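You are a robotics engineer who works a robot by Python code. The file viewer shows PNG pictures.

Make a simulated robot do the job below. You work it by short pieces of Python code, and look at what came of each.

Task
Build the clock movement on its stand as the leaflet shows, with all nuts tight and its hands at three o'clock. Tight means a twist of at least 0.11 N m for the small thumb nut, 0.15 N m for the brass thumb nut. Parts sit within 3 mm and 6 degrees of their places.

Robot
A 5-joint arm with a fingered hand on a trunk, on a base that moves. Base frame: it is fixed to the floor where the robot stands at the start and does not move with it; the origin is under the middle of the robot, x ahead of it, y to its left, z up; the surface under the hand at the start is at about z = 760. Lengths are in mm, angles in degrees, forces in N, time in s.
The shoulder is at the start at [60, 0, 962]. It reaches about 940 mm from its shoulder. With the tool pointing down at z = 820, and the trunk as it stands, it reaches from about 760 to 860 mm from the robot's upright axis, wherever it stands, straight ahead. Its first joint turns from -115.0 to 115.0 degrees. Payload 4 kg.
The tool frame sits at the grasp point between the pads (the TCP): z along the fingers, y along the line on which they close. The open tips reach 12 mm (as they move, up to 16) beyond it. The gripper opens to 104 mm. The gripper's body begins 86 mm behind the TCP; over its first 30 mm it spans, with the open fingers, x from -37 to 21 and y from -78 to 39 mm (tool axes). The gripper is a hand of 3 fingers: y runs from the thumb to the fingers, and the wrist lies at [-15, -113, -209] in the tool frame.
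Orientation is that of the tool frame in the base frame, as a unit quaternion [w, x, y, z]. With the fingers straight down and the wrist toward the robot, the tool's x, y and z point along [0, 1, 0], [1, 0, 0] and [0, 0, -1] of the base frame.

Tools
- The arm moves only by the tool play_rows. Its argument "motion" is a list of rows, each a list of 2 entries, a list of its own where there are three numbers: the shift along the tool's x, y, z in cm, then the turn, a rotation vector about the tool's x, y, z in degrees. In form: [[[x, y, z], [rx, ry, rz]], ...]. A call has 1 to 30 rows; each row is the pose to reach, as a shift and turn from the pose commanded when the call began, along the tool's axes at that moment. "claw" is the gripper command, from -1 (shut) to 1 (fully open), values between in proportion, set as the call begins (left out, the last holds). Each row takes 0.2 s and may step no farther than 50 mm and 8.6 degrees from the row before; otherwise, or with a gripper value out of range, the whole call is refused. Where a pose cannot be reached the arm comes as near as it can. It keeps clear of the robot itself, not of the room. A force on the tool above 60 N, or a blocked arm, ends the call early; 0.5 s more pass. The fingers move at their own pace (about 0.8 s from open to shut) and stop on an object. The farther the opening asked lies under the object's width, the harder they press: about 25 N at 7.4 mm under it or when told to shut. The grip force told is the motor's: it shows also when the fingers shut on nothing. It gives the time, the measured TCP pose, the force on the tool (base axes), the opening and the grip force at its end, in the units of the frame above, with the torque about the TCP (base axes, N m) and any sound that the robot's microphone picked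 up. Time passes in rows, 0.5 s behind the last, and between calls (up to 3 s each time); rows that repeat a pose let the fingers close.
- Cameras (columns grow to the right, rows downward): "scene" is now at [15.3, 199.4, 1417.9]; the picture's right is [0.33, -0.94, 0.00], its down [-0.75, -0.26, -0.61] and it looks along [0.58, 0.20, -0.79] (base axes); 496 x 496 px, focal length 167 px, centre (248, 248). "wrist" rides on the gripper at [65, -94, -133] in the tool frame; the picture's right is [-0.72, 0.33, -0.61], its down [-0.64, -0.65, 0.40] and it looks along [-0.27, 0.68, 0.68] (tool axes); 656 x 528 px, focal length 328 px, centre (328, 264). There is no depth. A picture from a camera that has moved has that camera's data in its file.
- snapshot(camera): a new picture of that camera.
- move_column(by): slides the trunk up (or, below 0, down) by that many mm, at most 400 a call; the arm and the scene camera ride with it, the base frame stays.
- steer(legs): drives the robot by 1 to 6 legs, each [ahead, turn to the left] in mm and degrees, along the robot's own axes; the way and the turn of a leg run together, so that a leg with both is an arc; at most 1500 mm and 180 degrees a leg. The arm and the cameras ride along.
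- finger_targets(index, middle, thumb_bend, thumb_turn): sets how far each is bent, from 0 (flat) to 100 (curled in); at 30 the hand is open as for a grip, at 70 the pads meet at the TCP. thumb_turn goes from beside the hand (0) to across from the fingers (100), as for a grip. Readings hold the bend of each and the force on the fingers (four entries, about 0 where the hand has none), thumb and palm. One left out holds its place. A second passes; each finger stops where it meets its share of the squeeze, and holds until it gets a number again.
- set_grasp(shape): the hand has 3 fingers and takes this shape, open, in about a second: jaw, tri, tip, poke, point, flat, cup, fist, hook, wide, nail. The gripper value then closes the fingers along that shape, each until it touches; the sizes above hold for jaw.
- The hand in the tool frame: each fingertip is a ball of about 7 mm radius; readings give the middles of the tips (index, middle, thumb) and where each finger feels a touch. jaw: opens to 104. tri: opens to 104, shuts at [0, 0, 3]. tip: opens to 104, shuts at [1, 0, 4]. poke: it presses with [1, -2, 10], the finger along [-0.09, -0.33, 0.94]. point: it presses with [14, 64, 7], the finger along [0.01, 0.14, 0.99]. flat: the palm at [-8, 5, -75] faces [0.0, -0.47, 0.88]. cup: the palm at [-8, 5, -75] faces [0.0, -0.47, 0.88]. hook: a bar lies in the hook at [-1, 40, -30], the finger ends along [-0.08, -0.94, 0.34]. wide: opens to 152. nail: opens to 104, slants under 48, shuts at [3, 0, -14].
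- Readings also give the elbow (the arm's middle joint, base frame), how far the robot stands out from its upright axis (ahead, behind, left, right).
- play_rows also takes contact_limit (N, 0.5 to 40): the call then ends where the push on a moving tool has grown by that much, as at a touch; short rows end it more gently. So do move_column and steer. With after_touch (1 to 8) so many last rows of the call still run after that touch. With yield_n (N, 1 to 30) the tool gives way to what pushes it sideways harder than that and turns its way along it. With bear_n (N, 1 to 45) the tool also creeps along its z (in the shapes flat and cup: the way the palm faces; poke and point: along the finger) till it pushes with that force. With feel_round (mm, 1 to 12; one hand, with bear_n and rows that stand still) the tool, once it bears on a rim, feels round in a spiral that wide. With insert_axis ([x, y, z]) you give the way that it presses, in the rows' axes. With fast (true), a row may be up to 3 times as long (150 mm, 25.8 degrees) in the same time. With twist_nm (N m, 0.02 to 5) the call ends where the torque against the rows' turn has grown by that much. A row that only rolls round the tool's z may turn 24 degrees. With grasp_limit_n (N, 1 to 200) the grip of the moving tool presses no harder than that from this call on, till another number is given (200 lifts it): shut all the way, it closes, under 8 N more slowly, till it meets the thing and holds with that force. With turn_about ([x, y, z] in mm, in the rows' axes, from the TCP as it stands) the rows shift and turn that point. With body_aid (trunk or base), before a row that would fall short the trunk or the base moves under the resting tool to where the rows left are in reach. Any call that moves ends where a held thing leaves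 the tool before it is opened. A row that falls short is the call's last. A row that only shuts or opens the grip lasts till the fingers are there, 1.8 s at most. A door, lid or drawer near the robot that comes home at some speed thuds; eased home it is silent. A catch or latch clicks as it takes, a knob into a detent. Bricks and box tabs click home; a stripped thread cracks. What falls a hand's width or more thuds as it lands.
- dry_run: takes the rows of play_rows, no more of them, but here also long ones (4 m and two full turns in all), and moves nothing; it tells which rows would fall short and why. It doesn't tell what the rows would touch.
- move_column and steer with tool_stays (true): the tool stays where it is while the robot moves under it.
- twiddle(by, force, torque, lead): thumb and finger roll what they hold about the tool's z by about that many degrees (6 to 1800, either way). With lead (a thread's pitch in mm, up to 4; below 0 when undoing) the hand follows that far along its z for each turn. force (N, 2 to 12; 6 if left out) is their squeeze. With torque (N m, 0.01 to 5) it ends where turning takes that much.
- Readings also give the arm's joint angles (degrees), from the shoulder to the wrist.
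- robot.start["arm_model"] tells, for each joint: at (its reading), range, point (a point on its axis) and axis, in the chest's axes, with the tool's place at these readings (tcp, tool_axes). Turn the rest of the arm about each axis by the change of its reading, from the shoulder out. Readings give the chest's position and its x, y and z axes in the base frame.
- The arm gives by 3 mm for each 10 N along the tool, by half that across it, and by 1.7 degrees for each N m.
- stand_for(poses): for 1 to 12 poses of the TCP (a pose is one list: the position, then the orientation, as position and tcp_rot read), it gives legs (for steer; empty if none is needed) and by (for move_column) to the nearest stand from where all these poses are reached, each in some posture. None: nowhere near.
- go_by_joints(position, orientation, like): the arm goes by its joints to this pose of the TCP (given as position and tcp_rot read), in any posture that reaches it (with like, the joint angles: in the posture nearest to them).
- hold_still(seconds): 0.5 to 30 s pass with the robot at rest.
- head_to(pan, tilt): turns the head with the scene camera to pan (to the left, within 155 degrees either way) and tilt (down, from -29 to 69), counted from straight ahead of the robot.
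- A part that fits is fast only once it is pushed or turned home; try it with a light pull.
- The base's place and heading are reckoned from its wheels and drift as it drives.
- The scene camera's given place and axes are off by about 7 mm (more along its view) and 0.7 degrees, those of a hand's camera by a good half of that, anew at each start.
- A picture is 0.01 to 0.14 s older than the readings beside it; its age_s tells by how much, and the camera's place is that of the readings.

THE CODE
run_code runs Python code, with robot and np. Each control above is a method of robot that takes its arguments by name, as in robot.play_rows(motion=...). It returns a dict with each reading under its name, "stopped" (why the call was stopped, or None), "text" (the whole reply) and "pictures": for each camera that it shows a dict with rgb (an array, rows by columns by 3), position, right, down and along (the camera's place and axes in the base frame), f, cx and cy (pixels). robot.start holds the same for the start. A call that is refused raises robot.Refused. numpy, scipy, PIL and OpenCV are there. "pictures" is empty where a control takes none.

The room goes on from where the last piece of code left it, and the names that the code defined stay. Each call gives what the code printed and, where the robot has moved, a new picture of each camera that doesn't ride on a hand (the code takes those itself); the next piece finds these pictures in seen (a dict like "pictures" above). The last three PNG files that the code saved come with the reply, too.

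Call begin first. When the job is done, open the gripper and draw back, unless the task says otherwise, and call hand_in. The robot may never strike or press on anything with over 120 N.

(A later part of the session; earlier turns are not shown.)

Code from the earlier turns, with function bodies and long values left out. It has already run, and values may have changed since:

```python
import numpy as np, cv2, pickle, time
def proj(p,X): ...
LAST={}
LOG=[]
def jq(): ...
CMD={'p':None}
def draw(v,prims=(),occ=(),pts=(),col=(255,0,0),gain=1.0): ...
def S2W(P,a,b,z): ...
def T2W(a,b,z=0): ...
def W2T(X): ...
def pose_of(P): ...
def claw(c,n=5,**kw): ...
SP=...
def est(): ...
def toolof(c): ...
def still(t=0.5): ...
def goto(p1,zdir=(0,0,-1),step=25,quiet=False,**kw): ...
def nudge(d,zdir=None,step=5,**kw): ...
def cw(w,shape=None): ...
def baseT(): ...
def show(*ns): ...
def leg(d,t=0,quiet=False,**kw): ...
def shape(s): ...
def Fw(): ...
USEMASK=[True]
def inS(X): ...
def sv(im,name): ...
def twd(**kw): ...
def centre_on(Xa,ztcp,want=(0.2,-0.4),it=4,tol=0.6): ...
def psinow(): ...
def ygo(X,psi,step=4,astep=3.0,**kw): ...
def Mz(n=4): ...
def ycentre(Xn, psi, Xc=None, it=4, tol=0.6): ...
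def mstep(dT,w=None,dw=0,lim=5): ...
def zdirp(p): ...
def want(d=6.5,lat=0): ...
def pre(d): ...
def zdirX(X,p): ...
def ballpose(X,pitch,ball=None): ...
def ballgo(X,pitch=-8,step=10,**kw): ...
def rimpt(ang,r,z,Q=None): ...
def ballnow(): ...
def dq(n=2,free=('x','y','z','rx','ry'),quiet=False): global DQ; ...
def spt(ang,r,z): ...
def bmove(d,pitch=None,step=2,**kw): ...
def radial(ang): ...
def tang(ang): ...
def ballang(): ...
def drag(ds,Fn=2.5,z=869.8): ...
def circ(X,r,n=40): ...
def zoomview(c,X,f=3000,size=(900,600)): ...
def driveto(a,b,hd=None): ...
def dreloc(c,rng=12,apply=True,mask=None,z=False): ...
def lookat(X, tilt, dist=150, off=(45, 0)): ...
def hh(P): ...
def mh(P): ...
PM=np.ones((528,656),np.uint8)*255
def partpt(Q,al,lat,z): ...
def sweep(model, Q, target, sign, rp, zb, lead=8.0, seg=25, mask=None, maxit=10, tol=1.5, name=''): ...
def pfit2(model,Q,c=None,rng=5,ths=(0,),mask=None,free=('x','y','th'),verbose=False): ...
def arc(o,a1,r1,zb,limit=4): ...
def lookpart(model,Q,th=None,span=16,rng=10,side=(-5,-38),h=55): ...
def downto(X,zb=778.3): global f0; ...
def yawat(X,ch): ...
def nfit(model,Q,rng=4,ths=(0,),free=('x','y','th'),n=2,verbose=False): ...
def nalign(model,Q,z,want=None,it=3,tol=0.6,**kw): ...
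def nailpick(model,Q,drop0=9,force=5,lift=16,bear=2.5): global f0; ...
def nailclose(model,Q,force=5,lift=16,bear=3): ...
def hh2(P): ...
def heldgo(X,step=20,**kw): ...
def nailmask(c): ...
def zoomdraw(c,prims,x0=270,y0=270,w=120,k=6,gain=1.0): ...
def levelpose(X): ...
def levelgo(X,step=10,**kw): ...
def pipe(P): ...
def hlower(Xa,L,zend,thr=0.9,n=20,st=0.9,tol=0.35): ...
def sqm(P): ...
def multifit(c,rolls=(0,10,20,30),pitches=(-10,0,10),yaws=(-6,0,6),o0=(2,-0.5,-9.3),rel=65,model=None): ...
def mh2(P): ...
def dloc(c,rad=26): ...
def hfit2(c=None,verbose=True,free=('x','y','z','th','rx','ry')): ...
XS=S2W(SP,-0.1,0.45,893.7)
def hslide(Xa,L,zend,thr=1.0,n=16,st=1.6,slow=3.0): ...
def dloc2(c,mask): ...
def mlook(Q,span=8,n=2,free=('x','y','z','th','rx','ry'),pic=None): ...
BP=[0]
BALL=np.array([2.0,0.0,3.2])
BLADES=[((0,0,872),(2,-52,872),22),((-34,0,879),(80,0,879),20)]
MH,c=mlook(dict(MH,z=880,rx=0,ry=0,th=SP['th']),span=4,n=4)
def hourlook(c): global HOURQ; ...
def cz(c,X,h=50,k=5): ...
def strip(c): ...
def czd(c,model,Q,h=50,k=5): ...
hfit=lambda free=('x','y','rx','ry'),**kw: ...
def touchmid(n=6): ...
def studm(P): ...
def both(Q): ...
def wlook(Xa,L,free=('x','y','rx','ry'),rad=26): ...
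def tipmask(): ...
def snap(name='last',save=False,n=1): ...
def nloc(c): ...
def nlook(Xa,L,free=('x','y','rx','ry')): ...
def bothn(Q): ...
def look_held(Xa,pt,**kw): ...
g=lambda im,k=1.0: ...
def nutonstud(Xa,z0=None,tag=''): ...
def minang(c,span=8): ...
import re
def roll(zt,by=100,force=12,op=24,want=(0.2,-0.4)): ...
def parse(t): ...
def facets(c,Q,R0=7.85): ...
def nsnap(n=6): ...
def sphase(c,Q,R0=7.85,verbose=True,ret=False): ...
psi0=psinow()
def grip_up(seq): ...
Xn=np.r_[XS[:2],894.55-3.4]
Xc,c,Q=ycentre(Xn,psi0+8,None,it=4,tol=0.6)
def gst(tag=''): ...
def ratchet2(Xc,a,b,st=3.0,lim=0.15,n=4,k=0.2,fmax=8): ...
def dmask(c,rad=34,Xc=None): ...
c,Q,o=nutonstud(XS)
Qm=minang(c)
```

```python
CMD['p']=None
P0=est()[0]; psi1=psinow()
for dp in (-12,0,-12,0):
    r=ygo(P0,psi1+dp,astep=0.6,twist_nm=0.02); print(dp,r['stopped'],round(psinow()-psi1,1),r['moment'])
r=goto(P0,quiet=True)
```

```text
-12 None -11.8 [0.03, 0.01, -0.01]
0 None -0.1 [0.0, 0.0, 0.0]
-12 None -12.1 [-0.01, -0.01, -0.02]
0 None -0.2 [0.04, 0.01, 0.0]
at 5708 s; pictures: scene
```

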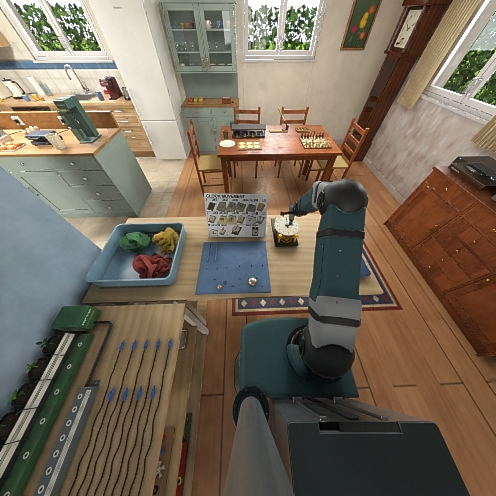

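```python
for n in ['ballpose','ballgo','bmove','ballnow','downto','arc','spt']:
    print('#####',n); show(n)
print(BALL,BP)
shape('poke'); USEMASK[0]=False
r=goto(S2W(SP,10,-55,960),step=20,quiet=True); r=goto(S2W(SP,10,-55,930),step=10,quiet=True,contact_limit=3); still(0.8)
MH,c=mlook(dict(MH,z=880,rx=0,ry=0,th=SP['th']-4),span=0,pic='a'); hourlook(c)
```

```text
##### ballpose
## ballpose (X, pitch, ball=None) NOT_NONE ball ->L20; <BALL>->L22; L20:; L22:; ball=ball; zd=zdirX(X,pitch); P=X; q=None; L74:; i=each(range(3)); q=ik(P,zd,q0=q)#0; e=#1; P=(X-(fk(q)[1]@ball)); ->L74; L148:; ?; return (P,zd,q,e) 

##### ballgo
## ballgo (X, pitch=-8, step=10, **kw) P=ballpose(X,pitch)#0; zd=#1; q=#2; e=#3; return goto(*(P,zd),**dict(('step', 'quiet'):step,True)+kw) 

##### bmove
## bmove (d, pitch=None, step=2, **kw) p=cmdpose()#0; Rc=#1; NOT_NONE pitch ->L134; <BP[0]>->L136; L134:; L136:; return ballgo(*(((p+(Rc@BALL))+np.array(d,float)),pitch),**{'step',step}+kw) 

##### ballnow
## ballnow () P=est()#0; R=#1; return (P+(R@BALL)) 

##### downto
## downto (X, zb=778.3) ballgo(((X*[]+(1, 1, 0))+[0,0,(zb+30)]),BP[0],step=15); ballgo(((X*[]+(1, 1, 0))+[0,0,(zb+12)]),BP[0],step=8); still(0.6); d=(X-ballnow()); d[2]=0; bmove(d); still(0.5); f0=Fw().copy(); r=bmove([0,0,((zb+1)-ballnow()[2])],step=2,contact_limit=1.5); still(0.5); if r['stopped'] ->L502; ifnot (ballnow()[2]>(zb+0.6)) ->L502; bmove([0,0,(zb-ballnow()[2])],step=1,contact_limit=1.5); still(0.5); L502:; print('down',W2T(ballnow()).round(1),(Fw()-f0).round(1),r['stopped']); return None 

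##### arc
## arc (o, a1, r1, zb, limit=4) b=(ballnow()-o); ab=np.degrees(np.arctan2(b[1],b[0])); rb=np.linalg.norm(b[:2]); d=wrap(((a1+TH)-ab)); p=cmdpose()#0; Rc=#1; err=((p+(Rc@BALL))-ballnow()); n=(int(np.ceil(((abs(np.radians(d))*r1)/3)))+1); poses=[]; L468:; k=each(range(1,(n+1))); a=np.radians((ab+((d*k)/n))); r_=(rb+(((r1-rb)*k)/n)); P=ballpose((np.array([(o[0]+(r_*np.cos(a))),(o[1]+(r_*np.sin(a))),zb])+err),BP[0])#0; zd=#1; q=#2; e=#3; poses.append((P,fk(q)[1])); ->L468; L832:; ?; r=runposes(poses,contact_limit=limit); still(0.5); b=(ballnow()-o); print(('ball ang %.1f r %.1f z %.1f'%(wrap((np.degrees(np.arctan2(b[1],b[0]))-TH)),np.linalg.norm(b[:2]),ballnow()[2])),(Fw()-f0).round(1),r['stopped']); return None 

##### spt
## spt (ang, r, z) return S2W(SP,(r*np.cos(np.radians(ang))),(r*np.sin(np.radians(ang))),z) 

[2.  0.  3.2] [0]
minute hub [  0.4   0.1 878.3] th -4.2 tip [ 77.2  -5.5 876.5] N [ 1.1 -4.9] med 0.21 124
hour th -88.6 med 0.24
at 5715 s; pictures: scene, a.png
```

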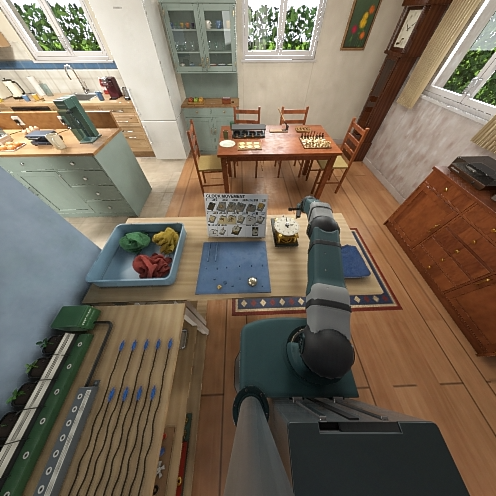

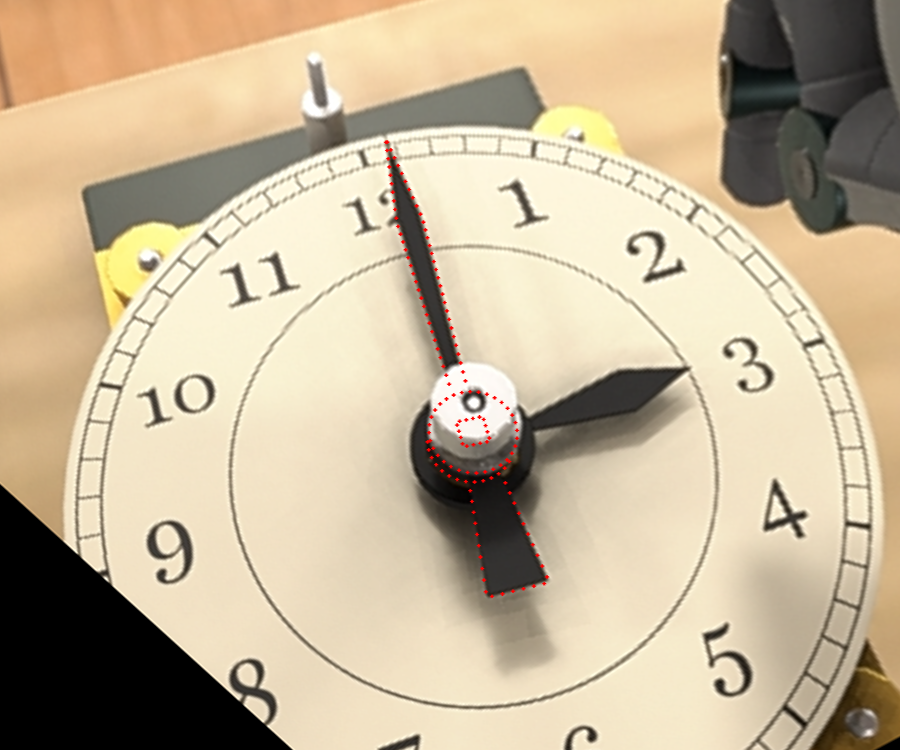

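```python
print(LAST['fingertips'],LAST['bend'])
for a_ in (45,55):
    P,zd,q,e=ballpose(S2W(SP,a_,-18,880),0); print(a_,q.round(1),e)
sv(c['rgb'],'a')
```

```text
[[1.7, 1.3, 2.8], [-9.1, -3.1, -46.9], [5.7, -2.4, -40.5]] [71.0, 93.0, 100.0, 100.0]
45 [ 8.6 96.4 12.3 33.3  0.2] 10.273827141381592
55 [ 8.5 96.4 12.3 32.5  0.3] 18.54484040107594
at 5715 s; pictures: a.png
```

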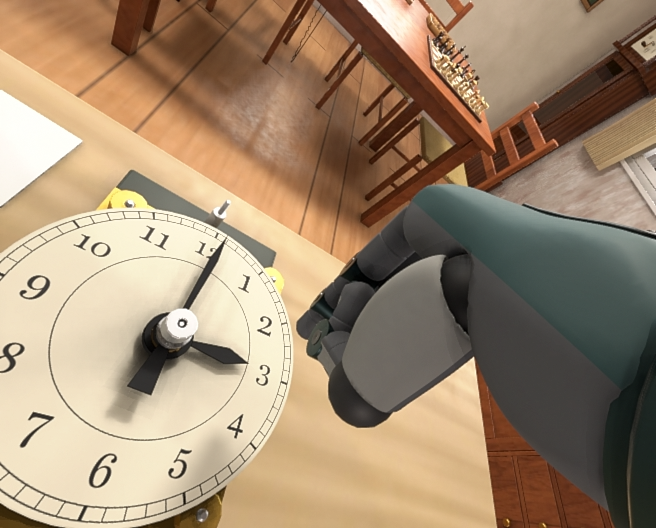

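```python
goto(S2W(SP,10,-55,990),step=15,quiet=True); r=goto(T2W(700,-160,1000),step=25,quiet=True); print(r['stopped'],jq())
show('leg')
r=leg(128); print(baseT(),LAST['chest position'])
CMD['p']=None
r=goto(S2W(SP,10,-55,990),step=20,quiet=True); still(0.8)
c=snap(n=3); Qd=dreloc(c,rng=12,mask=PM)
r=goto(S2W(SP,10,-55,932),step=10,quiet=True,contact_limit=3); still(0.8)
c=snap(n=3); c['mask']=PM; Qd=dreloc(c,rng=4,mask=dmask(c))
MH,c=mlook(dict(MH,z=879,rx=0,ry=0,th=SP['th']-4),span=0,pic='a'); hourlook(c); print(baseT(),jq())
```

```text
None [ 11.6  41.6 102.8  -1.8   0.1]
## leg (d, t=0, quiet=False, **kw) t0=LAST['clock']; b0=baseT(); w0=base().copy(); r=upd(robot.steer(*(),**{'legs',[[float(d),float(t)]]}+kw)); CMD['p']=None; w1=base(); dh=wrap((w1[2]-w0[2])); shiftG((0.035*dh),np.zeros(3),np.r_[(((w0[:2]+w1[:2])/2),0)]); b1=baseT(); if quiet ->L692; print('leg',round(d,1),round(t,1),'->',b1.round(1),('moved %.1f %.1f'%(np.linalg.norm((b1-b0)[:2]),wrap((b1[2]-b0[2])))),('dt %.1f'%(LAST['clock']-t0)),r['stopped']); L692:; return r 

leg 128 0 -> [175.4 -45.6  -1.3] moved 123.7 -0.4 dt 1.5 None
[175.35 -45.6   -1.34] [180.02870249388343, 29.481103848909044, 1247.3]
dial [ 860.6 -145.   866.3] yaw -0.07 N [0. 0.] n 207 / 217 med 0.11
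shift [1.2 0.4 0. ] 0.07
dial [ 861.  -143.8  866.3] yaw 0.04 N [0. 0.] n 187 / 192 med 0.19
shift [ 0.8 -0.8  0. ] -0.04
minute hub [  0.3   0.1 878.9] th -4.3 tip [ 77.1  -5.5 876.9] N [ 1.1 -6.4] med 0.17 124
hour th -88.6 med 0.21
[177.19 -46.19  -1.21] [13.9 56.1 88.  -1.1 -0.2]
at 5725 s; pictures: scene, a.png
```

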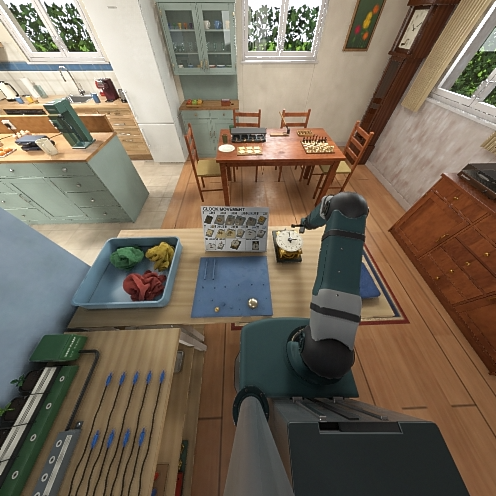

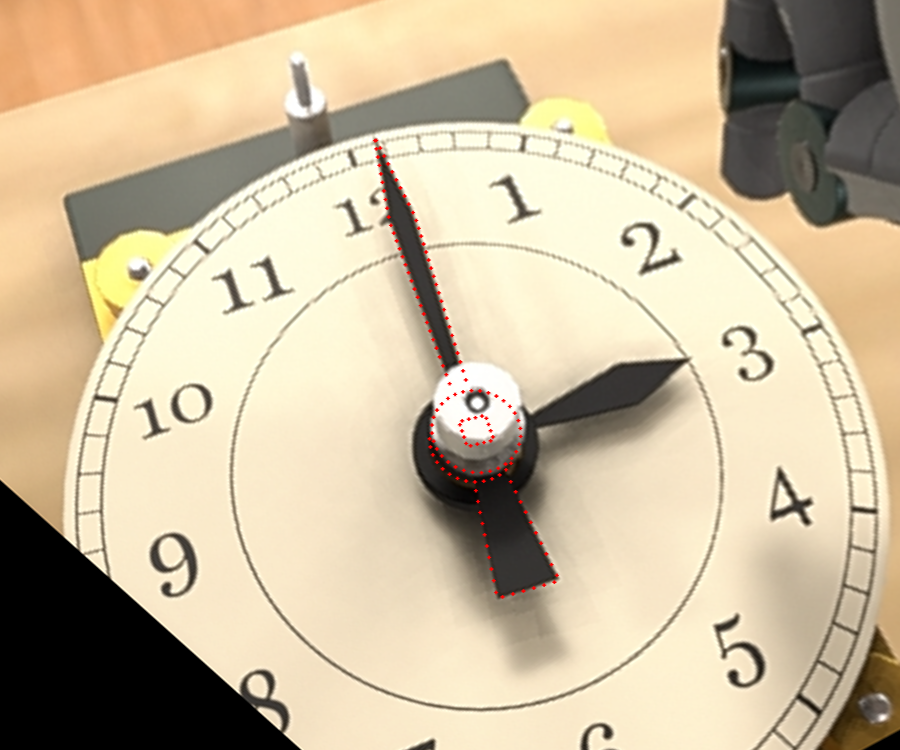

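```python
BP[0]=0
def pk():
    c=snap(n=2); c['mask']=PM; m=dmask(c); dloc2(c,m); c['mask']=PM; return c
r=ballgo(S2W(SP,55,-19,925),0,step=10); r=ballgo(S2W(SP,55,-19,895),0,step=6,contact_limit=2); print(r['stopped'])
still(0.6); f0=Fw().copy()
r=ballgo(S2W(SP,55,-19,880.5),0,step=2.5,contact_limit=1.5); print(r['stopped']); still(0.8)
c=pk(); minang.th=-4; Qm=minang(c,3); print(inS(toolof(c)[0]+toolof(c)[1]@BALL).round(1),(Fw()-f0).round(1))
f0=Fw().copy()
eb=S2W(SP,0,1,0)-S2W(SP,0,0,0)
for i in range(14):
    bmove(eb*(1.5 if i<3 else 0.8)); still(1.0); c=pk(); Qm=minang(c,3); F=Fw()-f0
    print('   ball',inS(toolof(c)[0]+toolof(c)[1]@BALL).round(1),'F',F.round(1),LAST.get('touch'))
    if minang.th>-0.3 or np.linalg.norm(F)>1.8: break
sv(draw(zoomview(c,S2W(SP,30,0,875),f=1000,size=(900,750)),*mh(Qm)),'a')
```

```text
None
None
minute -3.9 med 0.10 96
[ 55.4 -18.2 881.3] [0.4 0.6 0.1]
minute -3.9 med 0.12 98
   ball [ 54.5 -16.7 881.2] F [-0.4 -0.1 -0. ] None
minute -3.9 med 0.14 91
   ball [ 54.6 -14.7 882. ] F [-0.6  0.   0. ] None
minute -3.9 med 0.13 87
   ball [ 54.8 -13.1 881.9] F [-0.3  0.1 -0.2] None
minute -3.5 med 0.09 86
   ball [ 55.  -12.2 882. ] F [-0.4 -0.1 -0.2] [[8.4, -1.5, 4.9], None, None]
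minute -3.0 med 0.18 82
   ball [ 55.1 -11.4 881.9] F [-0.5 -0.4 -0.1] [[8.1, -2.1, 5.1], None, None]
minute -2.1 med 0.20 85
   ball [ 55.1 -10.3 881.8] F [-0.4 -1.   0.3] None
minute -1.9 med 0.19 87
   ball [ 55.2 -10.3 881.8] F [-0.8 -0.5  0. ] None
minute -1.0 med 0.24 88
   ball [ 55.4  -9.6 881.8] F [-0.2 -0.8 -0.2] [[7.8, -2.7, 5.7], None, None]
minute -0.2 med 0.26 88
   ball [ 55.7  -8.8 881.7] F [-0.6 -0.7  0.3] [[7.9, -3.3, 5.4], None, None]
at 5745 s; pictures: scene, a.png
```

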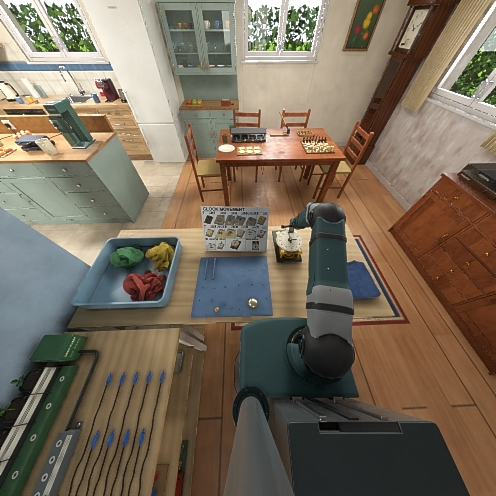

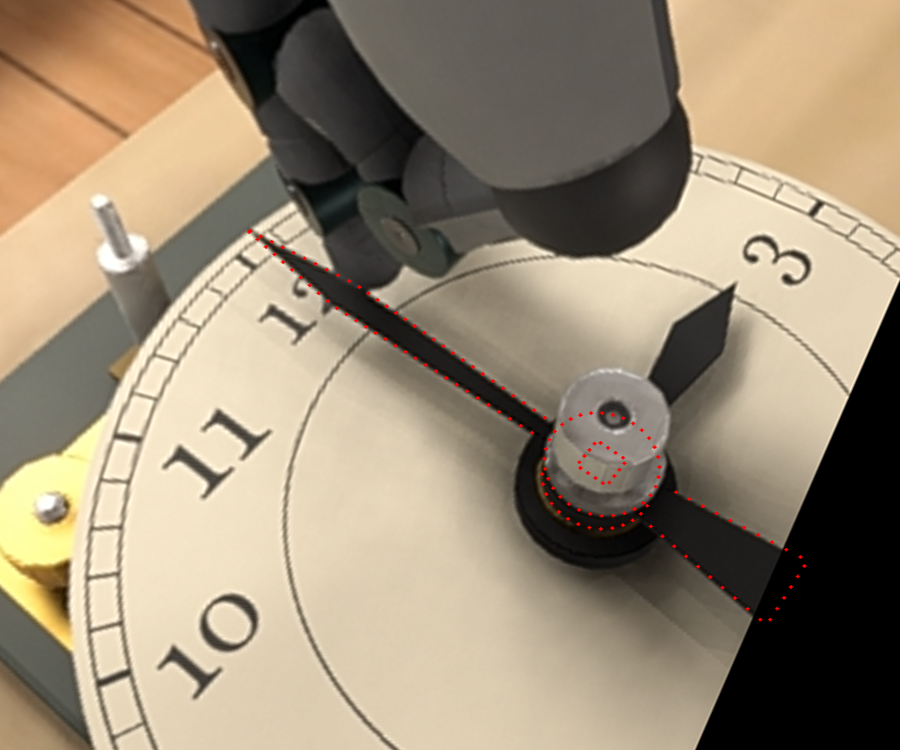

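```python
bmove(eb*1.0); still(1.0); c=pk(); Qm=minang(c,3); print((Fw()-f0).round(1))
bmove(-eb*7); still(0.8); c=pk(); Qm=minang(c,3)
bmove([0,0,40],step=6)
r=goto(S2W(SP,10,-55,932),step=10,quiet=True,contact_limit=3); still(0.8)
MH,c=mlook(dict(MH,z=879,rx=0,ry=0,th=SP['th']),span=0,pic='a'); hourlook(c)
```

```text
minute 1.1 med 0.31 84
[-1.  -1.5  0.3]
minute 1.0 med 0.26 99
minute hub [  0.4   0.4 878.8] th 0.5 tip [ 77.4   1.1 877.7] N [ 0.9 -4.5] med 0.17 123
hour th -87.3 med 0.20
at 5754 s; pictures: scene, a.png
```

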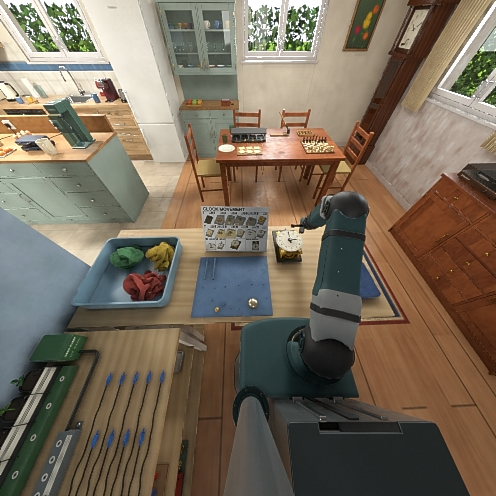

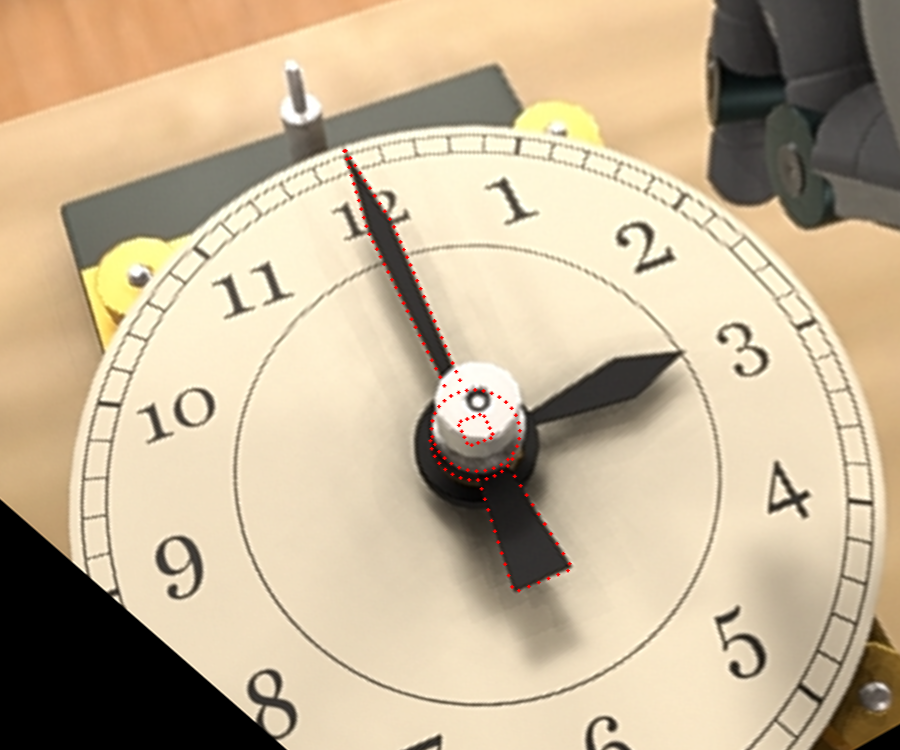

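```python
goto(S2W(SP,0,-20,945),step=10,quiet=True)
shape('tip'); claw(cw(26),4,grasp_limit_n=5); USEMASK[0]=True
goto(np.r_[XS[:2],915],step=8,quiet=True,contact_limit=3)
nutonstud.z=894.55
c,Q,o=centre_on(XS,906,it=2)
minang.th=0.7
res=[]
for dz,f,wx in ((1.9,6,0.6),(1.9,6,0.6),(1.9,8,0.6),(1.9,12,0.6)):
    res.append((dz,f,wx,roll(894.55+dz,force=f,want=(wx,-0.3))))
c,Q,o=nutonstud(XS); Qm=minang(c,3)
print(res)
```

```text
nut top 894.54 resid [0.05 0.05] in tool [-0.38  0.78 20.88] med 0.23 F [-0.1  0.1 -0. ]
 nut top 894.64 resid [0.1 0.1] in tool [ 0.41  0.04 10.91] med 0.24 F [-0.  -0.1  0.1]
 nut top 894.61 resid [0.07 0.08] in tool [ 0.38  0.06 10.95] med 0.24 F [ 0.  -0.1 -0.2]
 nut top 894.60 resid [0.08 0.1 ] in tool [ 0.06 -0.9   2.3 ] med 0.20 F [-0.1 -0.1  0.2]
 nut top 894.52 resid [0.09 0.04] in tool [0.2  0.01 1.27] med 0.24 F [ 0.1 -0.2 -0.2]
twiddle {'by': 100, 'force': 6} -> ['ft_force: [0.4, 0.4, -0.5]', 'moment: [-0.01, -0.01, -0.01]', 'grip_width: 16.8', 'fingers rolled: 56.0', 'strokes: 2', 'stopped: it turns too hard, or the strokes slip, at about 0.12 N m'] t 7.0
 nut top 894.54 resid [0.09 0.06] in tool [ 0.2  -0.1   1.41] med 0.23 F [-0.1  0.2  0.4]
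 nut top 894.59 resid [0.06 0.08] in tool [ 0.17 -0.15  2.28] med 0.17 F [-0.   0.2 -0.1]
 nut top 894.61 resid [0.06 0.09] in tool [ 0.16 -0.17  2.26] med 0.18 F [-0.3 -0.   0.5]
twiddle {'by': 100, 'force': 6} -> ['ft_force: [0.3, 0.3, 0.0]', 'moment: [-0.01, 0.0, 0.02]', 'grip_width: 20.4', 'fingers rolled: 53.0', 'strokes: 2', 'stopped: it turns too hard, or the strokes slip, at about 0.12 N m'] t 7.0
 nut top 894.55 resid [0.04 0.02] in tool [ 0.78 -0.57  2.14] med 0.24 F [-0.3 -0.1 -0.2]
twiddle {'by': 100, 'force': 8} -> ['ft_force: [-0.8, 0.5, 0.3]', 'moment: [0.0, -0.01, -0.01]', 'grip_width: 21.6', 'fingers rolled: 55.0', 'strokes: 2', 'stopped: it turns too hard, or the strokes slip, at about 0.12 N m'] t 7.2
 nut top 894.53 resid [0.03 0.02] in tool [ 0.79 -0.57  2.17] med 0.21 F [-0.  -0.1  0.3]
twiddle {'by': 100, 'force': 12} -> ['ft_force: [-0.5, 0.8, -0.4]', 'moment: [-0.01, -0.01, -0.04]', 'grip_width: 22.1', 'fingers rolled: 53.0', 'strokes: 2', 'stopped: it turns too hard, or the strokes slip, at about 0.12 N m'] t 7.3
 nut top 894.53 resid [0.03 0.02] in tool [ 0.2  -0.44  2.23] med 0.22 F [-0.9 -0.   0.2]
minute 0.6 med 0.20 70
[(1.9, 6, 0.6, 0.12), (1.9, 6, 0.6, 0.12), (1.9, 8, 0.6, 0.12), (1.9, 12, 0.6, 0.12)]
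at 5801 s; pictures: scene
```

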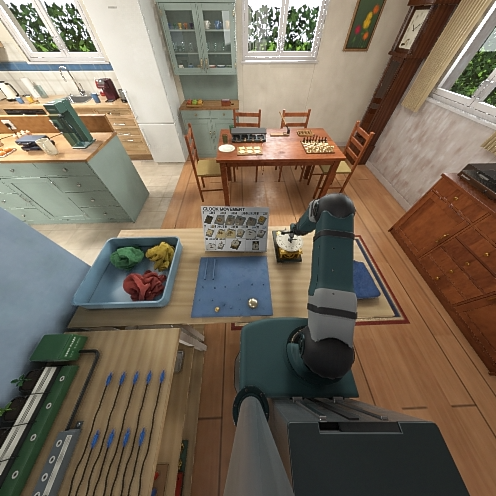

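```python
import io,contextlib
res=[]
for dz,f,wx,wy in ((1.9,8,1.4,-0.3),(1.9,8,-0.6,-0.3),(0.6,8,0.5,-0.3),(2.5,8,0.6,-0.3),(1.7,8,0.6,0.8),(1.7,8,0.6,-1.4)):
    with contextlib.redirect_stdout(io.StringIO()) as so:
        v_=roll(894.55+dz,force=f,want=(wx,wy))
    L_=so.getvalue().split('\n')
    print(dz,f,wx,wy,v_,re.search(r'in tool \[[^\]]*\]',L_[-3]).group(0),LAST.get('fingers rolled'))
c,Q,o=nutonstud(XS); Qm=minang(c,3)
```

```text
1.9 8 1.4 -0.3 0.11 in tool [ 1.73 -0.64  1.98] 56.0
1.9 8 -0.6 -0.3 0.11 in tool [-0.42 -0.37  1.92] 62.0
0.6 8 0.5 -0.3 0.12 in tool [ 0.4  -0.66  0.7 ] 53.0
2.5 8 0.6 -0.3 0.11 in tool [ 0.43 -0.23  2.35] 55.0
1.7 8 0.6 0.8 0.11 in tool [ 0.61 -0.07  1.56] 55.0
1.7 8 0.6 -1.4 0.1 in tool [ 0.36 -1.09  1.55] 54.0
 nut top 894.57 resid [0.11 0.05] in tool [ 0.22 -1.14  2.22] med 0.24 F [-0.4 -0.1  0.3]
minute 0.2 med 0.18 70
at 5862 s; pictures: scene
```

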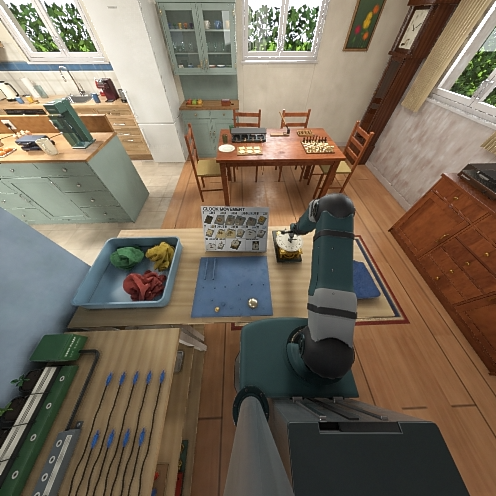

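```python
claw(cw(28),3); nudge([0,0,28],step=6)
shape('tri'); claw(cw(24),4,grasp_limit_n=5)
psi0=psinow()
PP=np.array([-4.3,-0.5,3.6])
Xn=np.r_[XS[:2],894.55-3.2]
CMD['p']=None
ygo(Xn+[0,0,16],psi0)
r=ygo(Xn+[0,0,1],psi0,step=3,contact_limit=3); print(r['stopped'])
Xc,c,Q=ycentre(Xn,psi0,None,it=4,tol=0.6)
m0=Mz(6); print('zero',m0)
claw(-1,8,grasp_limit_n=5)
print('Mz %.3f'%Mz(4),end=' '); gst(5)
for f in (8,11,14):
    claw(-1,4,grasp_limit_n=f); m=Mz(4); print('Mz %.3f'%m,end=' '); gst(f)
    if np.linalg.norm(Fw())>6 or m>0.14: break
c=snap(n=2); sv(cz(c,toolof(c)[0],50,7),'a')
```

```text
None
 nut top 894.58 resid [0.21 0.06] in tool [-3.86 -0.59 -0.06] med 0.28 F [-0.3 -0.2  0. ]
    err [ 0.42 -0.1  -0.43]
 nut top 894.62 resid [0.3  0.07] in tool [-4.91 -0.45 -0.2 ] med 0.33 F [ 0.1 -0.1 -0.2]
    err [-0.63  0.04 -0.53]
 nut top 894.59 resid [0.16 0.05] in tool [-3.9  -0.68  0.79] med 0.34 F [-0.1 -0.4  0.3]
    err [ 0.38 -0.19  0.43]
 nut top 894.62 resid [0.2  0.06] in tool [-3.77  0.27 -0.38] med 0.22 F [-0.   0.3 -0.2]
    err [ 0.52  0.76 -0.71]
zero -0.005
Mz -0.005 5 w 4.3 g 3.6 F [-0.7  0.2  0.4] ff 0.6 3.5 4.0 tips [[9.1, 6.0, 4.3], [-8.7, 13.1, 5.6], [-0.3, -12.0, 2.6]] touch [[3.2, 4.6, 3.9], [-6.2, 7.8, 5.0], [-0.6, -6.0, 3.2]] 
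Mz 0.020 8 w 4.1 g 5.3 F [-0.9  0.7 -0.2] ff 1.4 4.5 5.5 tips [[8.2, 5.1, 3.8], [-8.5, 11.9, 4.7], [-0.3, -12.0, 2.6]] touch [[1.6, 3.9, 4.0], [-6.2, 7.9, 4.6], [-0.9, -6.1, 2.6]] 
Mz 0.022 11 w 4.9 g 8.2 F [-2.   0.3  0.1] ff 0.9 5.6 7.7 tips [[9.0, 4.6, 3.7], [-8.5, 11.9, 4.7], [0.3, -10.2, 3.6]] touch [[2.3, 3.6, 2.5], [-7.3, 8.8, 3.5], [-1.5, -5.6, 3.0]] 
Mz 0.022 14 w 5.8 g 10.3 F [-1.9  0.4 -0.1] ff 2.3 8.1 9.8 tips [[9.5, 4.7, 2.9], [-8.5, 11.9, 4.7], [0.3, -10.2, 3.6]] touch [[3.2, 3.5, 2.5], [-6.9, 8.1, 4.8], [-1.4, -6.4, 2.5]]
at 5891 s; pictures: scene, a.png
```

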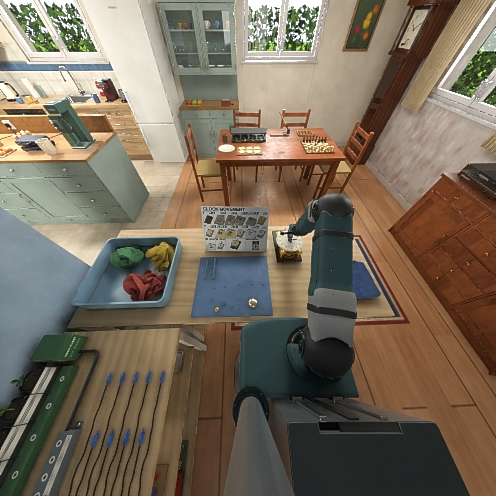

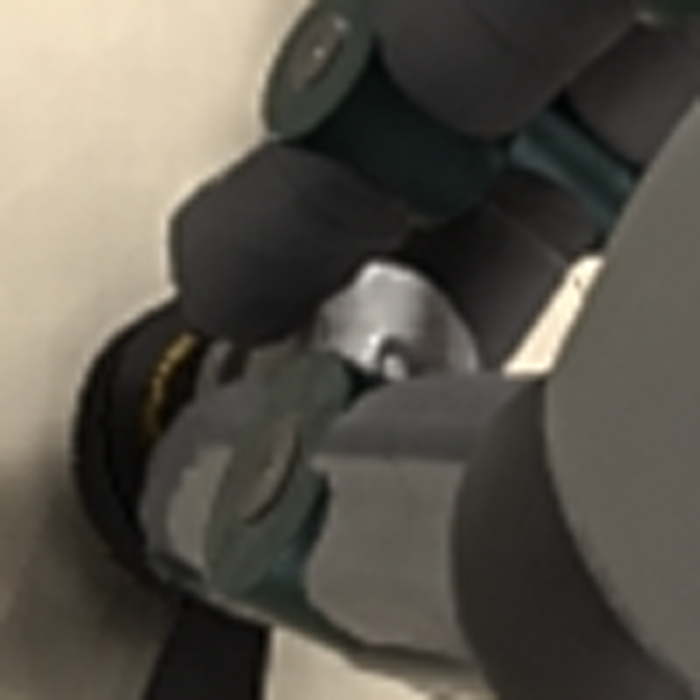

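```python
def Mnut(X,n=4):
    ms=[];Fs=[]
    for i in range(n):
        r=still(0.5); ms.append(r['moment'][2]); Fs.append(Fw())
    F=np.mean(Fs,0); d=W2T(est()[0]-X)/1000
    return np.mean(ms)+d[0]*F[1]-d[1]*F[0],F
def ratchet2(Xc,a,b,st=3.0,lim=0.15,n=4,k=0.2,fmax=8):
    out=[]; Xc=Xc.copy()
    for dp in np.arange(a-st,b-0.1,-st):
        F=Fw(); Xc+=np.clip(k*T2W(*F),-0.8,0.8)
        ygo(Xc,psi0+dp); m,F=Mnut(Xn,n); ff=LAST['finger forces']; tc=LAST.get('touch')
        print('dp %.0f M %.3f'%(psinow()-psi0,m),'F',F.round(1),'ff',ff[0],ff[1],ff[4],'touch',tc,LAST.get('sound',''))
        out.append(m)
        if len(out)>1 and (out[-1]+out[-2])/2>lim: break
        if np.linalg.norm(F)>fmax or not tc or tc[2] is None: break
    return out,Xc
claw(-1,4,grasp_limit_n=18); print('M %.3f'%Mnut(Xn)[0],end=' '); gst(18)
if np.linalg.norm(Fw())<6:
    out,Xc2=ratchet2(Xc,0,-18,lim=0.145)
c=snap(n=2); sv(cz(c,toolof(c)[0],50,7),'a')
claw(cw(30),5,grasp_limit_n=5); CMD['p']=None; still(0.5); gst()
```

```text
M 0.073 18 w 3.7 g 17.3 F [-3.2  2.6 -0.2] ff 0.7 13.4 17.0 tips [[8.2, 1.8, 3.0], [-10.1, 12.6, 3.5], [-1.5, -9.9, 2.5]] touch [[1.8, 1.2, 2.9], [-8.6, 9.5, 5.3], [-2.5, -5.4, 2.7]] 
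dp -3 M 0.007 F [-2.9  1.4 -1.5] ff 4.9 14.9 16.8 touch [[3.3, -0.7, 1.3], [-6.9, 9.0, 5.2], [-2.3, -5.3, 2.6]] 
dp -6 M 0.021 F [-2.   4.3  0.1] ff 4.8 14.8 16.0 touch [[3.4, -0.8, 1.0], [-7.8, 8.3, 5.8], [-2.6, -5.5, 2.9]] 
dp -9 M -0.006 F [2.1 2.3 0.1] ff 2.2 16.7 15.9 touch [[2.0, -0.2, 0.8], [-8.1, 10.7, 4.5], [-1.7, -4.8, 1.5]] 
dp -12 M 0.010 F [1.8 7.1 0.4] ff 0.8 16.1 18.0 touch [[1.1, -1.8, 0.3], [-8.8, 9.4, 5.6], [-2.6, -5.1, 0.9]] 
dp -15 M -0.016 F [ 2.3  3.3 -2.3] ff 0.1 14.9 15.2 touch [None, [-9.0, 8.8, 5.5], [-4.4, -3.7, 2.2]] 
dp -18 M 0.012 F [3.6 3.1 1.4] ff 0.0 16.7 14.9 touch [None, [-10.3, 9.7, 6.2], [-4.2, -4.5, 2.0]] 
 w 28.8 g 0.0 F [-0.2 -0.2  0.3] ff 0.0 0.0 0.0 tips [[9.1, 21.4, 4.2], [-8.7, 21.8, 4.1], [1.0, -23.7, 3.0]] touch None
at 5914 s; pictures: scene, a.png
```

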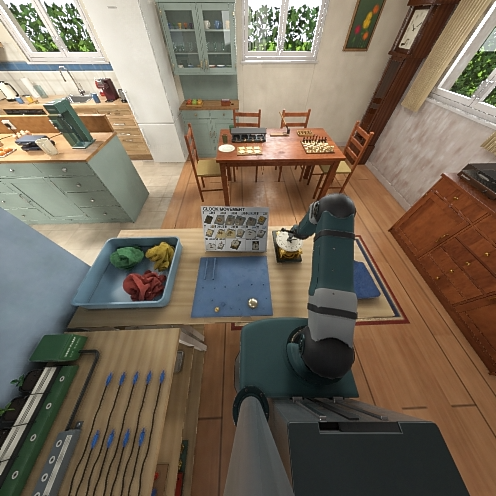

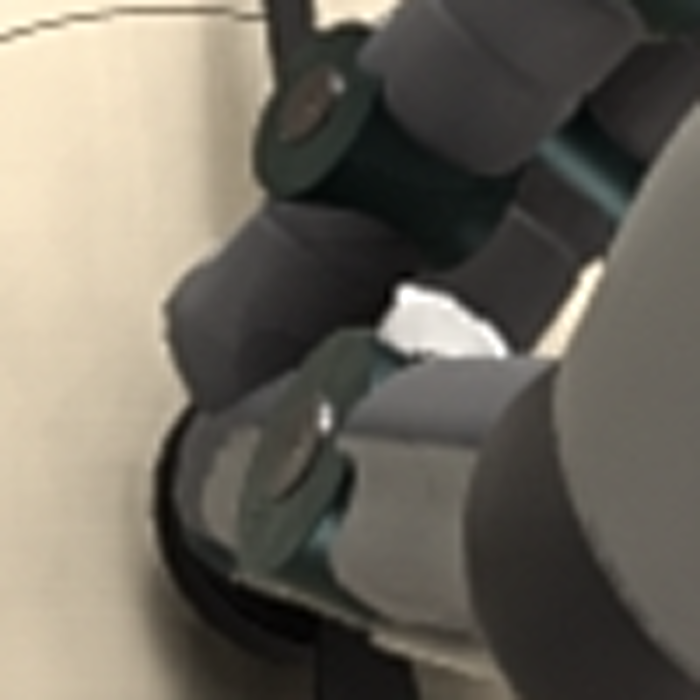

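```python
for t in LOG[-8:]:
    d=parse(t); print(d['clock'],d['moment'],d['ft_force'],d['grip_force'])
ygo(Xn+[0,0,25],psinow(),step=5); goto(np.r_[est()[0][:2],935],step=8,quiet=True)
shape('tip'); claw(cw(26),4); PP=np.array([0,0.7,3.5])
def fview(a,b,z,n=6):
    goto(S2W(SP,a,b,max(z,925)),step=12,quiet=True); goto(S2W(SP,a,b,z),step=6,quiet=True,contact_limit=2.5); still(0.8)
    c,Q=nsnap(n); A,fi=facets(c,Q,8.0); return c,Q,A,fi
def fimg(fi): 
    return cv2.resize(np.clip((fi-fi[8:32].mean())*3+128,0,255).astype(np.uint8),(600,120))
S_=[];FV=[]
for abz in ((55,-19,905),(45,-60,905),(60,25,905)):
    c,Q,A,fi=fview(*abz); FV.append((c,Q,A,fi)); print(A[0],A[-1])
    S_.append(np.hstack([cz(c,pose_of(Q)[0]-[0,0,4],25,6),np.vstack([fimg(fi),np.zeros((180,600,3),np.uint8)])]))
sv(np.vstack(S_),'a'); Qm=minang(c,3)
```

```text
5892.2 [0.01, -0.07, 0.06] [-3.6, 1.3, 0.0] 18.1
5894.9 [-0.01, -0.01, 0.01] [-2.9, -0.9, -0.9] 17.8
5897.7 [0.0, -0.06, -0.01] [-3.9, 2.9, -0.5] 18.1
5900.6 [-0.02, -0.14, 0.02] [1.3, 2.7, -0.3] 17.8
5903.5 [0.04, -0.12, 0.02] [-0.9, 6.3, -0.1] 17.7
5906.2 [-0.03, -0.12, -0.01] [-0.1, 5.6, -2.0] 18.4
5908.9 [0.01, -0.14, 0.03] [2.3, 4.4, 1.4] 18.0
5913.7 [0.0, 0.01, 0.0] [-0.4, -0.5, -0.6] 0.0
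61.0 211.0
90.0 240.0
53.0 203.0
minute 0.3 med 0.30 62
at 5932 s; pictures: scene, a.png
```

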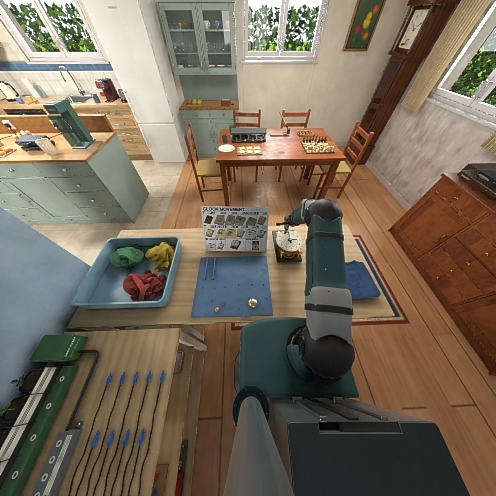

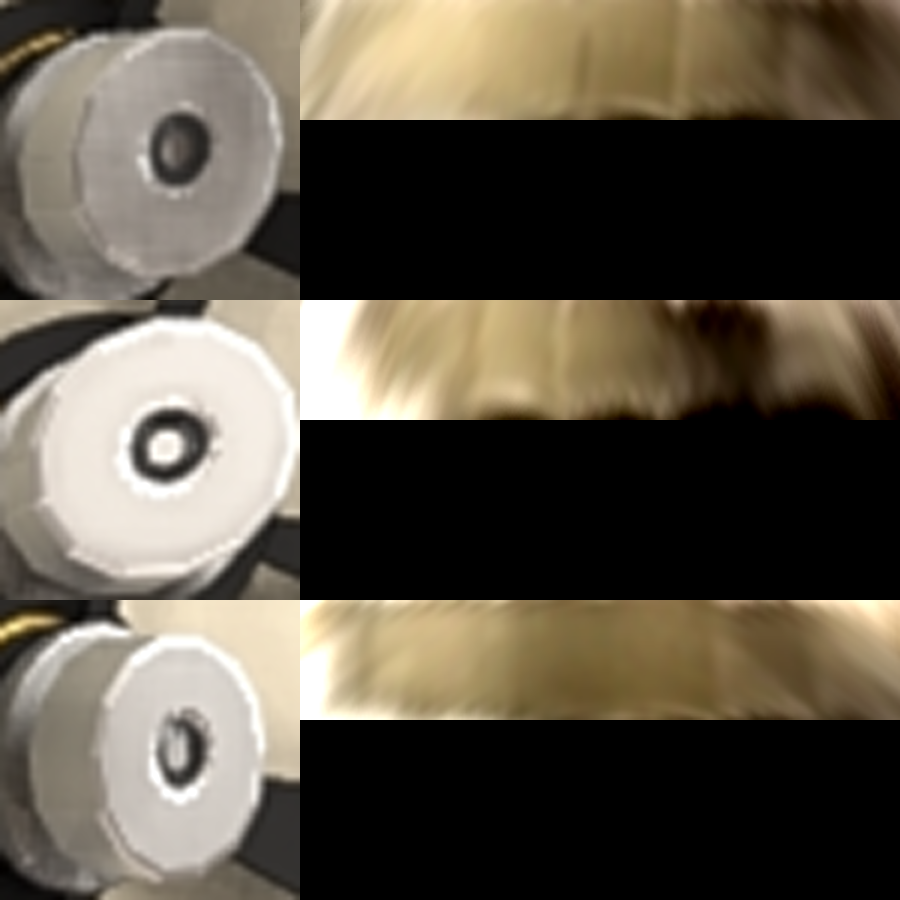

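```python
from scipy.ndimage import gaussian_filter1d
def fprof(A,fi):
    p=fi[10:30].mean((0,2)); return A,gaussian_filter1d(p,2)-gaussian_filter1d(p,16)
def topphase(c,Q,R0=7.9):
    o=pose_of(Q)[0]; A=np.arange(0,360,1.5); Rr=np.linspace(R0-1.4,R0+1.4,29)
    P=np.array([[o+[r*np.cos(np.radians(a)),r*np.sin(np.radians(a)),0] for a in A] for r in Rr]).reshape(-1,3)
    uv=proj(c,P).astype(np.float32)-0.5
    im=cv2.remap(c['rgb'].astype(np.float32),uv[:,0].reshape(29,-1),uv[:,1].reshape(29,-1),cv2.INTER_CUBIC).mean(2)
    lo=im[:4].mean(0); hi=im[-4:].mean(0); ok=abs(hi-lo)>35
    t=np.clip((im-lo)/(hi-lo+1e-6),-0.3,1.3); re_=Rr[-1]-t.sum(0)*0.1
    sm=gaussian_filter1d(re_*ok,9,mode='wrap')/(gaussian_filter1d(ok*1.,9,mode='wrap')+1e-6); d=np.clip((re_-sm),-0.3,0.3)*ok
    return {n:(round(abs(z)*2/ok.sum(),3),round(np.degrees(np.angle(z))/n%(360/n),1)) for n in (12,13,14,15,16) for z in [np.sum(d*np.exp(1j*n*np.radians(A)))]}
for c_,Q_,A_,fi_ in FV: print(topphase(c_,Q_))
```

```text
{12: (np.float64(0.051), np.float64(23.5)), 13: (np.float64(0.139), np.float64(13.2)), 14: (np.float64(0.101), np.float64(2.1)), 15: (np.float64(0.086), np.float64(18.7)), 16: (np.float64(0.053), np.float64(5.6))}
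{12: (np.float64(0.064), np.float64(9.9)), 13: (np.float64(0.094), np.float64(21.5)), 14: (np.float64(0.046), np.float64(4.5)), 15: (np.float64(0.031), np.float64(3.0)), 16: (np.float64(0.046), np.float64(5.1))}
{12: (np.float64(0.025), np.float64(10.4)), 13: (np.float64(0.095), np.float64(17.0)), 14: (np.float64(0.085), np.float64(3.8)), 15: (np.float64(0.028), np.float64(23.0)), 16: (np.float64(0.04), np.float64(10.9))}
at 5932 s; pictures: none, as the robot has not moved
```

```python
def fcheck():
    c,Q,A,fi=fview(55,-19,905); print('14-phase',topphase(c,Q)[14],A[0]); return c,Q,A,fi
def back():
    goto(S2W(SP,55,-19,925),step=8,quiet=True); goto(np.r_[XS[:2],925],step=12,quiet=True); goto(np.r_[XS[:2],905],step=6,quiet=True,contact_limit=3)
S_=[fcheck()]
back(); print(roll(894.55+1.6,force=6,want=(0.5,-0.3)))
claw(cw(26),3); nudge([0,0,28],step=6); S_.append(fcheck())
back(); c,Q,o=centre_on(XS,894.55+1.0,it=3,tol=0.7); psi0=psinow(); Xn=np.r_[XS[:2],894.55-2.6]
ygo(Xn+[0,0,2],psi0+12); Xc,c,Q=ycentre(Xn,psi0+12,None,it=4,tol=0.6)
if grip_up((8,10)):
    out,_=ratchet2(Xc,12,-18,st=5,lim=0.14,n=2)
claw(cw(28),5,grasp_limit_n=5); CMD['p']=None
ygo(Xn+[0,0,30],psinow(),step=5); S_.append(fcheck())
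sv(np.vstack([np.hstack([cz(c,pose_of(Q)[0]-[0,0,4],25,6),np.vstack([fimg(fi),np.zeros((180,600,3),np.uint8)])]) for c,Q,A,fi in S_]),'a')
```

```text
14-phase (np.float64(0.073), np.float64(23.9)) 61.0
 nut top 894.58 resid [0.09 0.07] in tool [-0.53  1.66 10.31] med 0.24 F [ 0.3  0.5 -0.1]
 nut top 894.62 resid [0.06 0.02] in tool [ 1.   -0.42  0.94] med 0.23 F [ 0.4  0.  -0.3]
 nut top 894.55 resid [0.05 0.04] in tool [-0.08 -0.24  1.93] med 0.22 F [-0.2  0.1 -0.1]
twiddle {'by': 100, 'force': 6} -> ['ft_force: [-0.4, -0.2, 0.0]', 'moment: [0.01, -0.02, -0.01]', 'grip_width: 18.7', 'fingers rolled: 55.0', 'strokes: 2', 'stopped: it turns too hard, or the strokes slip, at about 0.10 N m'] t 7.3
0.1
14-phase (np.float64(0.086), np.float64(3.2)) 62.0
 nut top 894.61 resid [0.06 0.06] in tool [ 1.08  0.88 10.5 ] med 0.24 F [0.  0.1 0. ]
 nut top 894.62 resid [0.05 0.08] in tool [-0.11 -0.38 -0.44] med 0.26 F [-0.2  0.2  0. ]
 nut top 894.55 resid [0.06 0.05] in tool [ 0.79 -0.57 -0.43] med 0.23 F [-0.  -0.1  0.2]
 nut top 894.54 resid [0.03 0.05] in tool [ 0.09  0.41 -0.66] med 0.25 F [0.1 0.2 0. ]
    err [ 0.47 -0.29 -1.6 ]
 nut top 894.63 resid [0.04 0.08] in tool [0.11 1.32 0.2 ] med 0.28 F [0.4 0.1 0.4]
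    err [ 0.51  0.63 -0.65]
 nut top 894.47 resid [0.06 0.06] in tool [-0.95  1.19  0.37] med 0.30 F [-0.3 -0.4  0.2]
    err [-0.58  0.5  -0.63]
 nut top 894.54 resid [-0.01  0.04] in tool [-0.81  1.16  1.2 ] med 0.24 F [ 0.1 -0.1 -0.2]
    err [-0.43  0.46  0.26]
  sq 8 8.3 (0.1, -1.2) [ 2.8  1.5 -0.2] [0.5, 12.5, 3.1] [0.2, -12.9, 3.0]
  sq 10 10.5 (-0.8, 0.4) [ 2.6  1.4 -0.2] [0.5, 12.5, 3.1] [1.0, -12.5, 1.9]
dp 7 M 0.062 F [ 3.4  2.  -0.3] ff 11.5 0.1 7.6 touch [[-0.3, 7.7, 4.8], None, [-0.9, -7.5, 2.5]] 
dp 2 M 0.059 F [ 1.2  1.9 -0. ] ff 10.3 0.0 8.8 touch [[-1.1, 6.5, 4.4], None, [-0.8, -7.6, 1.8]] 
dp -3 M 0.085 F [ 2.3  1.5 -0.1] ff 12.1 0.0 8.8 touch [[-1.3, 8.1, 4.0], None, [0.3, -6.6, 2.3]] 
dp -8 M 0.041 F [ 1.5 -2.6  0.2] ff 9.8 0.1 9.0 touch [[1.8, 8.4, 5.1], None, [1.6, -7.7, 2.7]] 
dp -13 M 0.034 F [-0.5 -4.2  0.6] ff 9.2 0.0 9.3 touch [[0.6, 8.1, 5.0], None, [1.8, -6.7, 3.4]] 
dp -18 M 0.046 F [-1.6 -2.4  0. ] ff 8.6 0.0 10.1 touch [[0.2, 6.6, 4.6], None, [0.5, -8.4, 2.8]] 
14-phase (np.float64(0.068), np.float64(0.2)) 61.0
at 5992 s; pictures: scene, a.png
```

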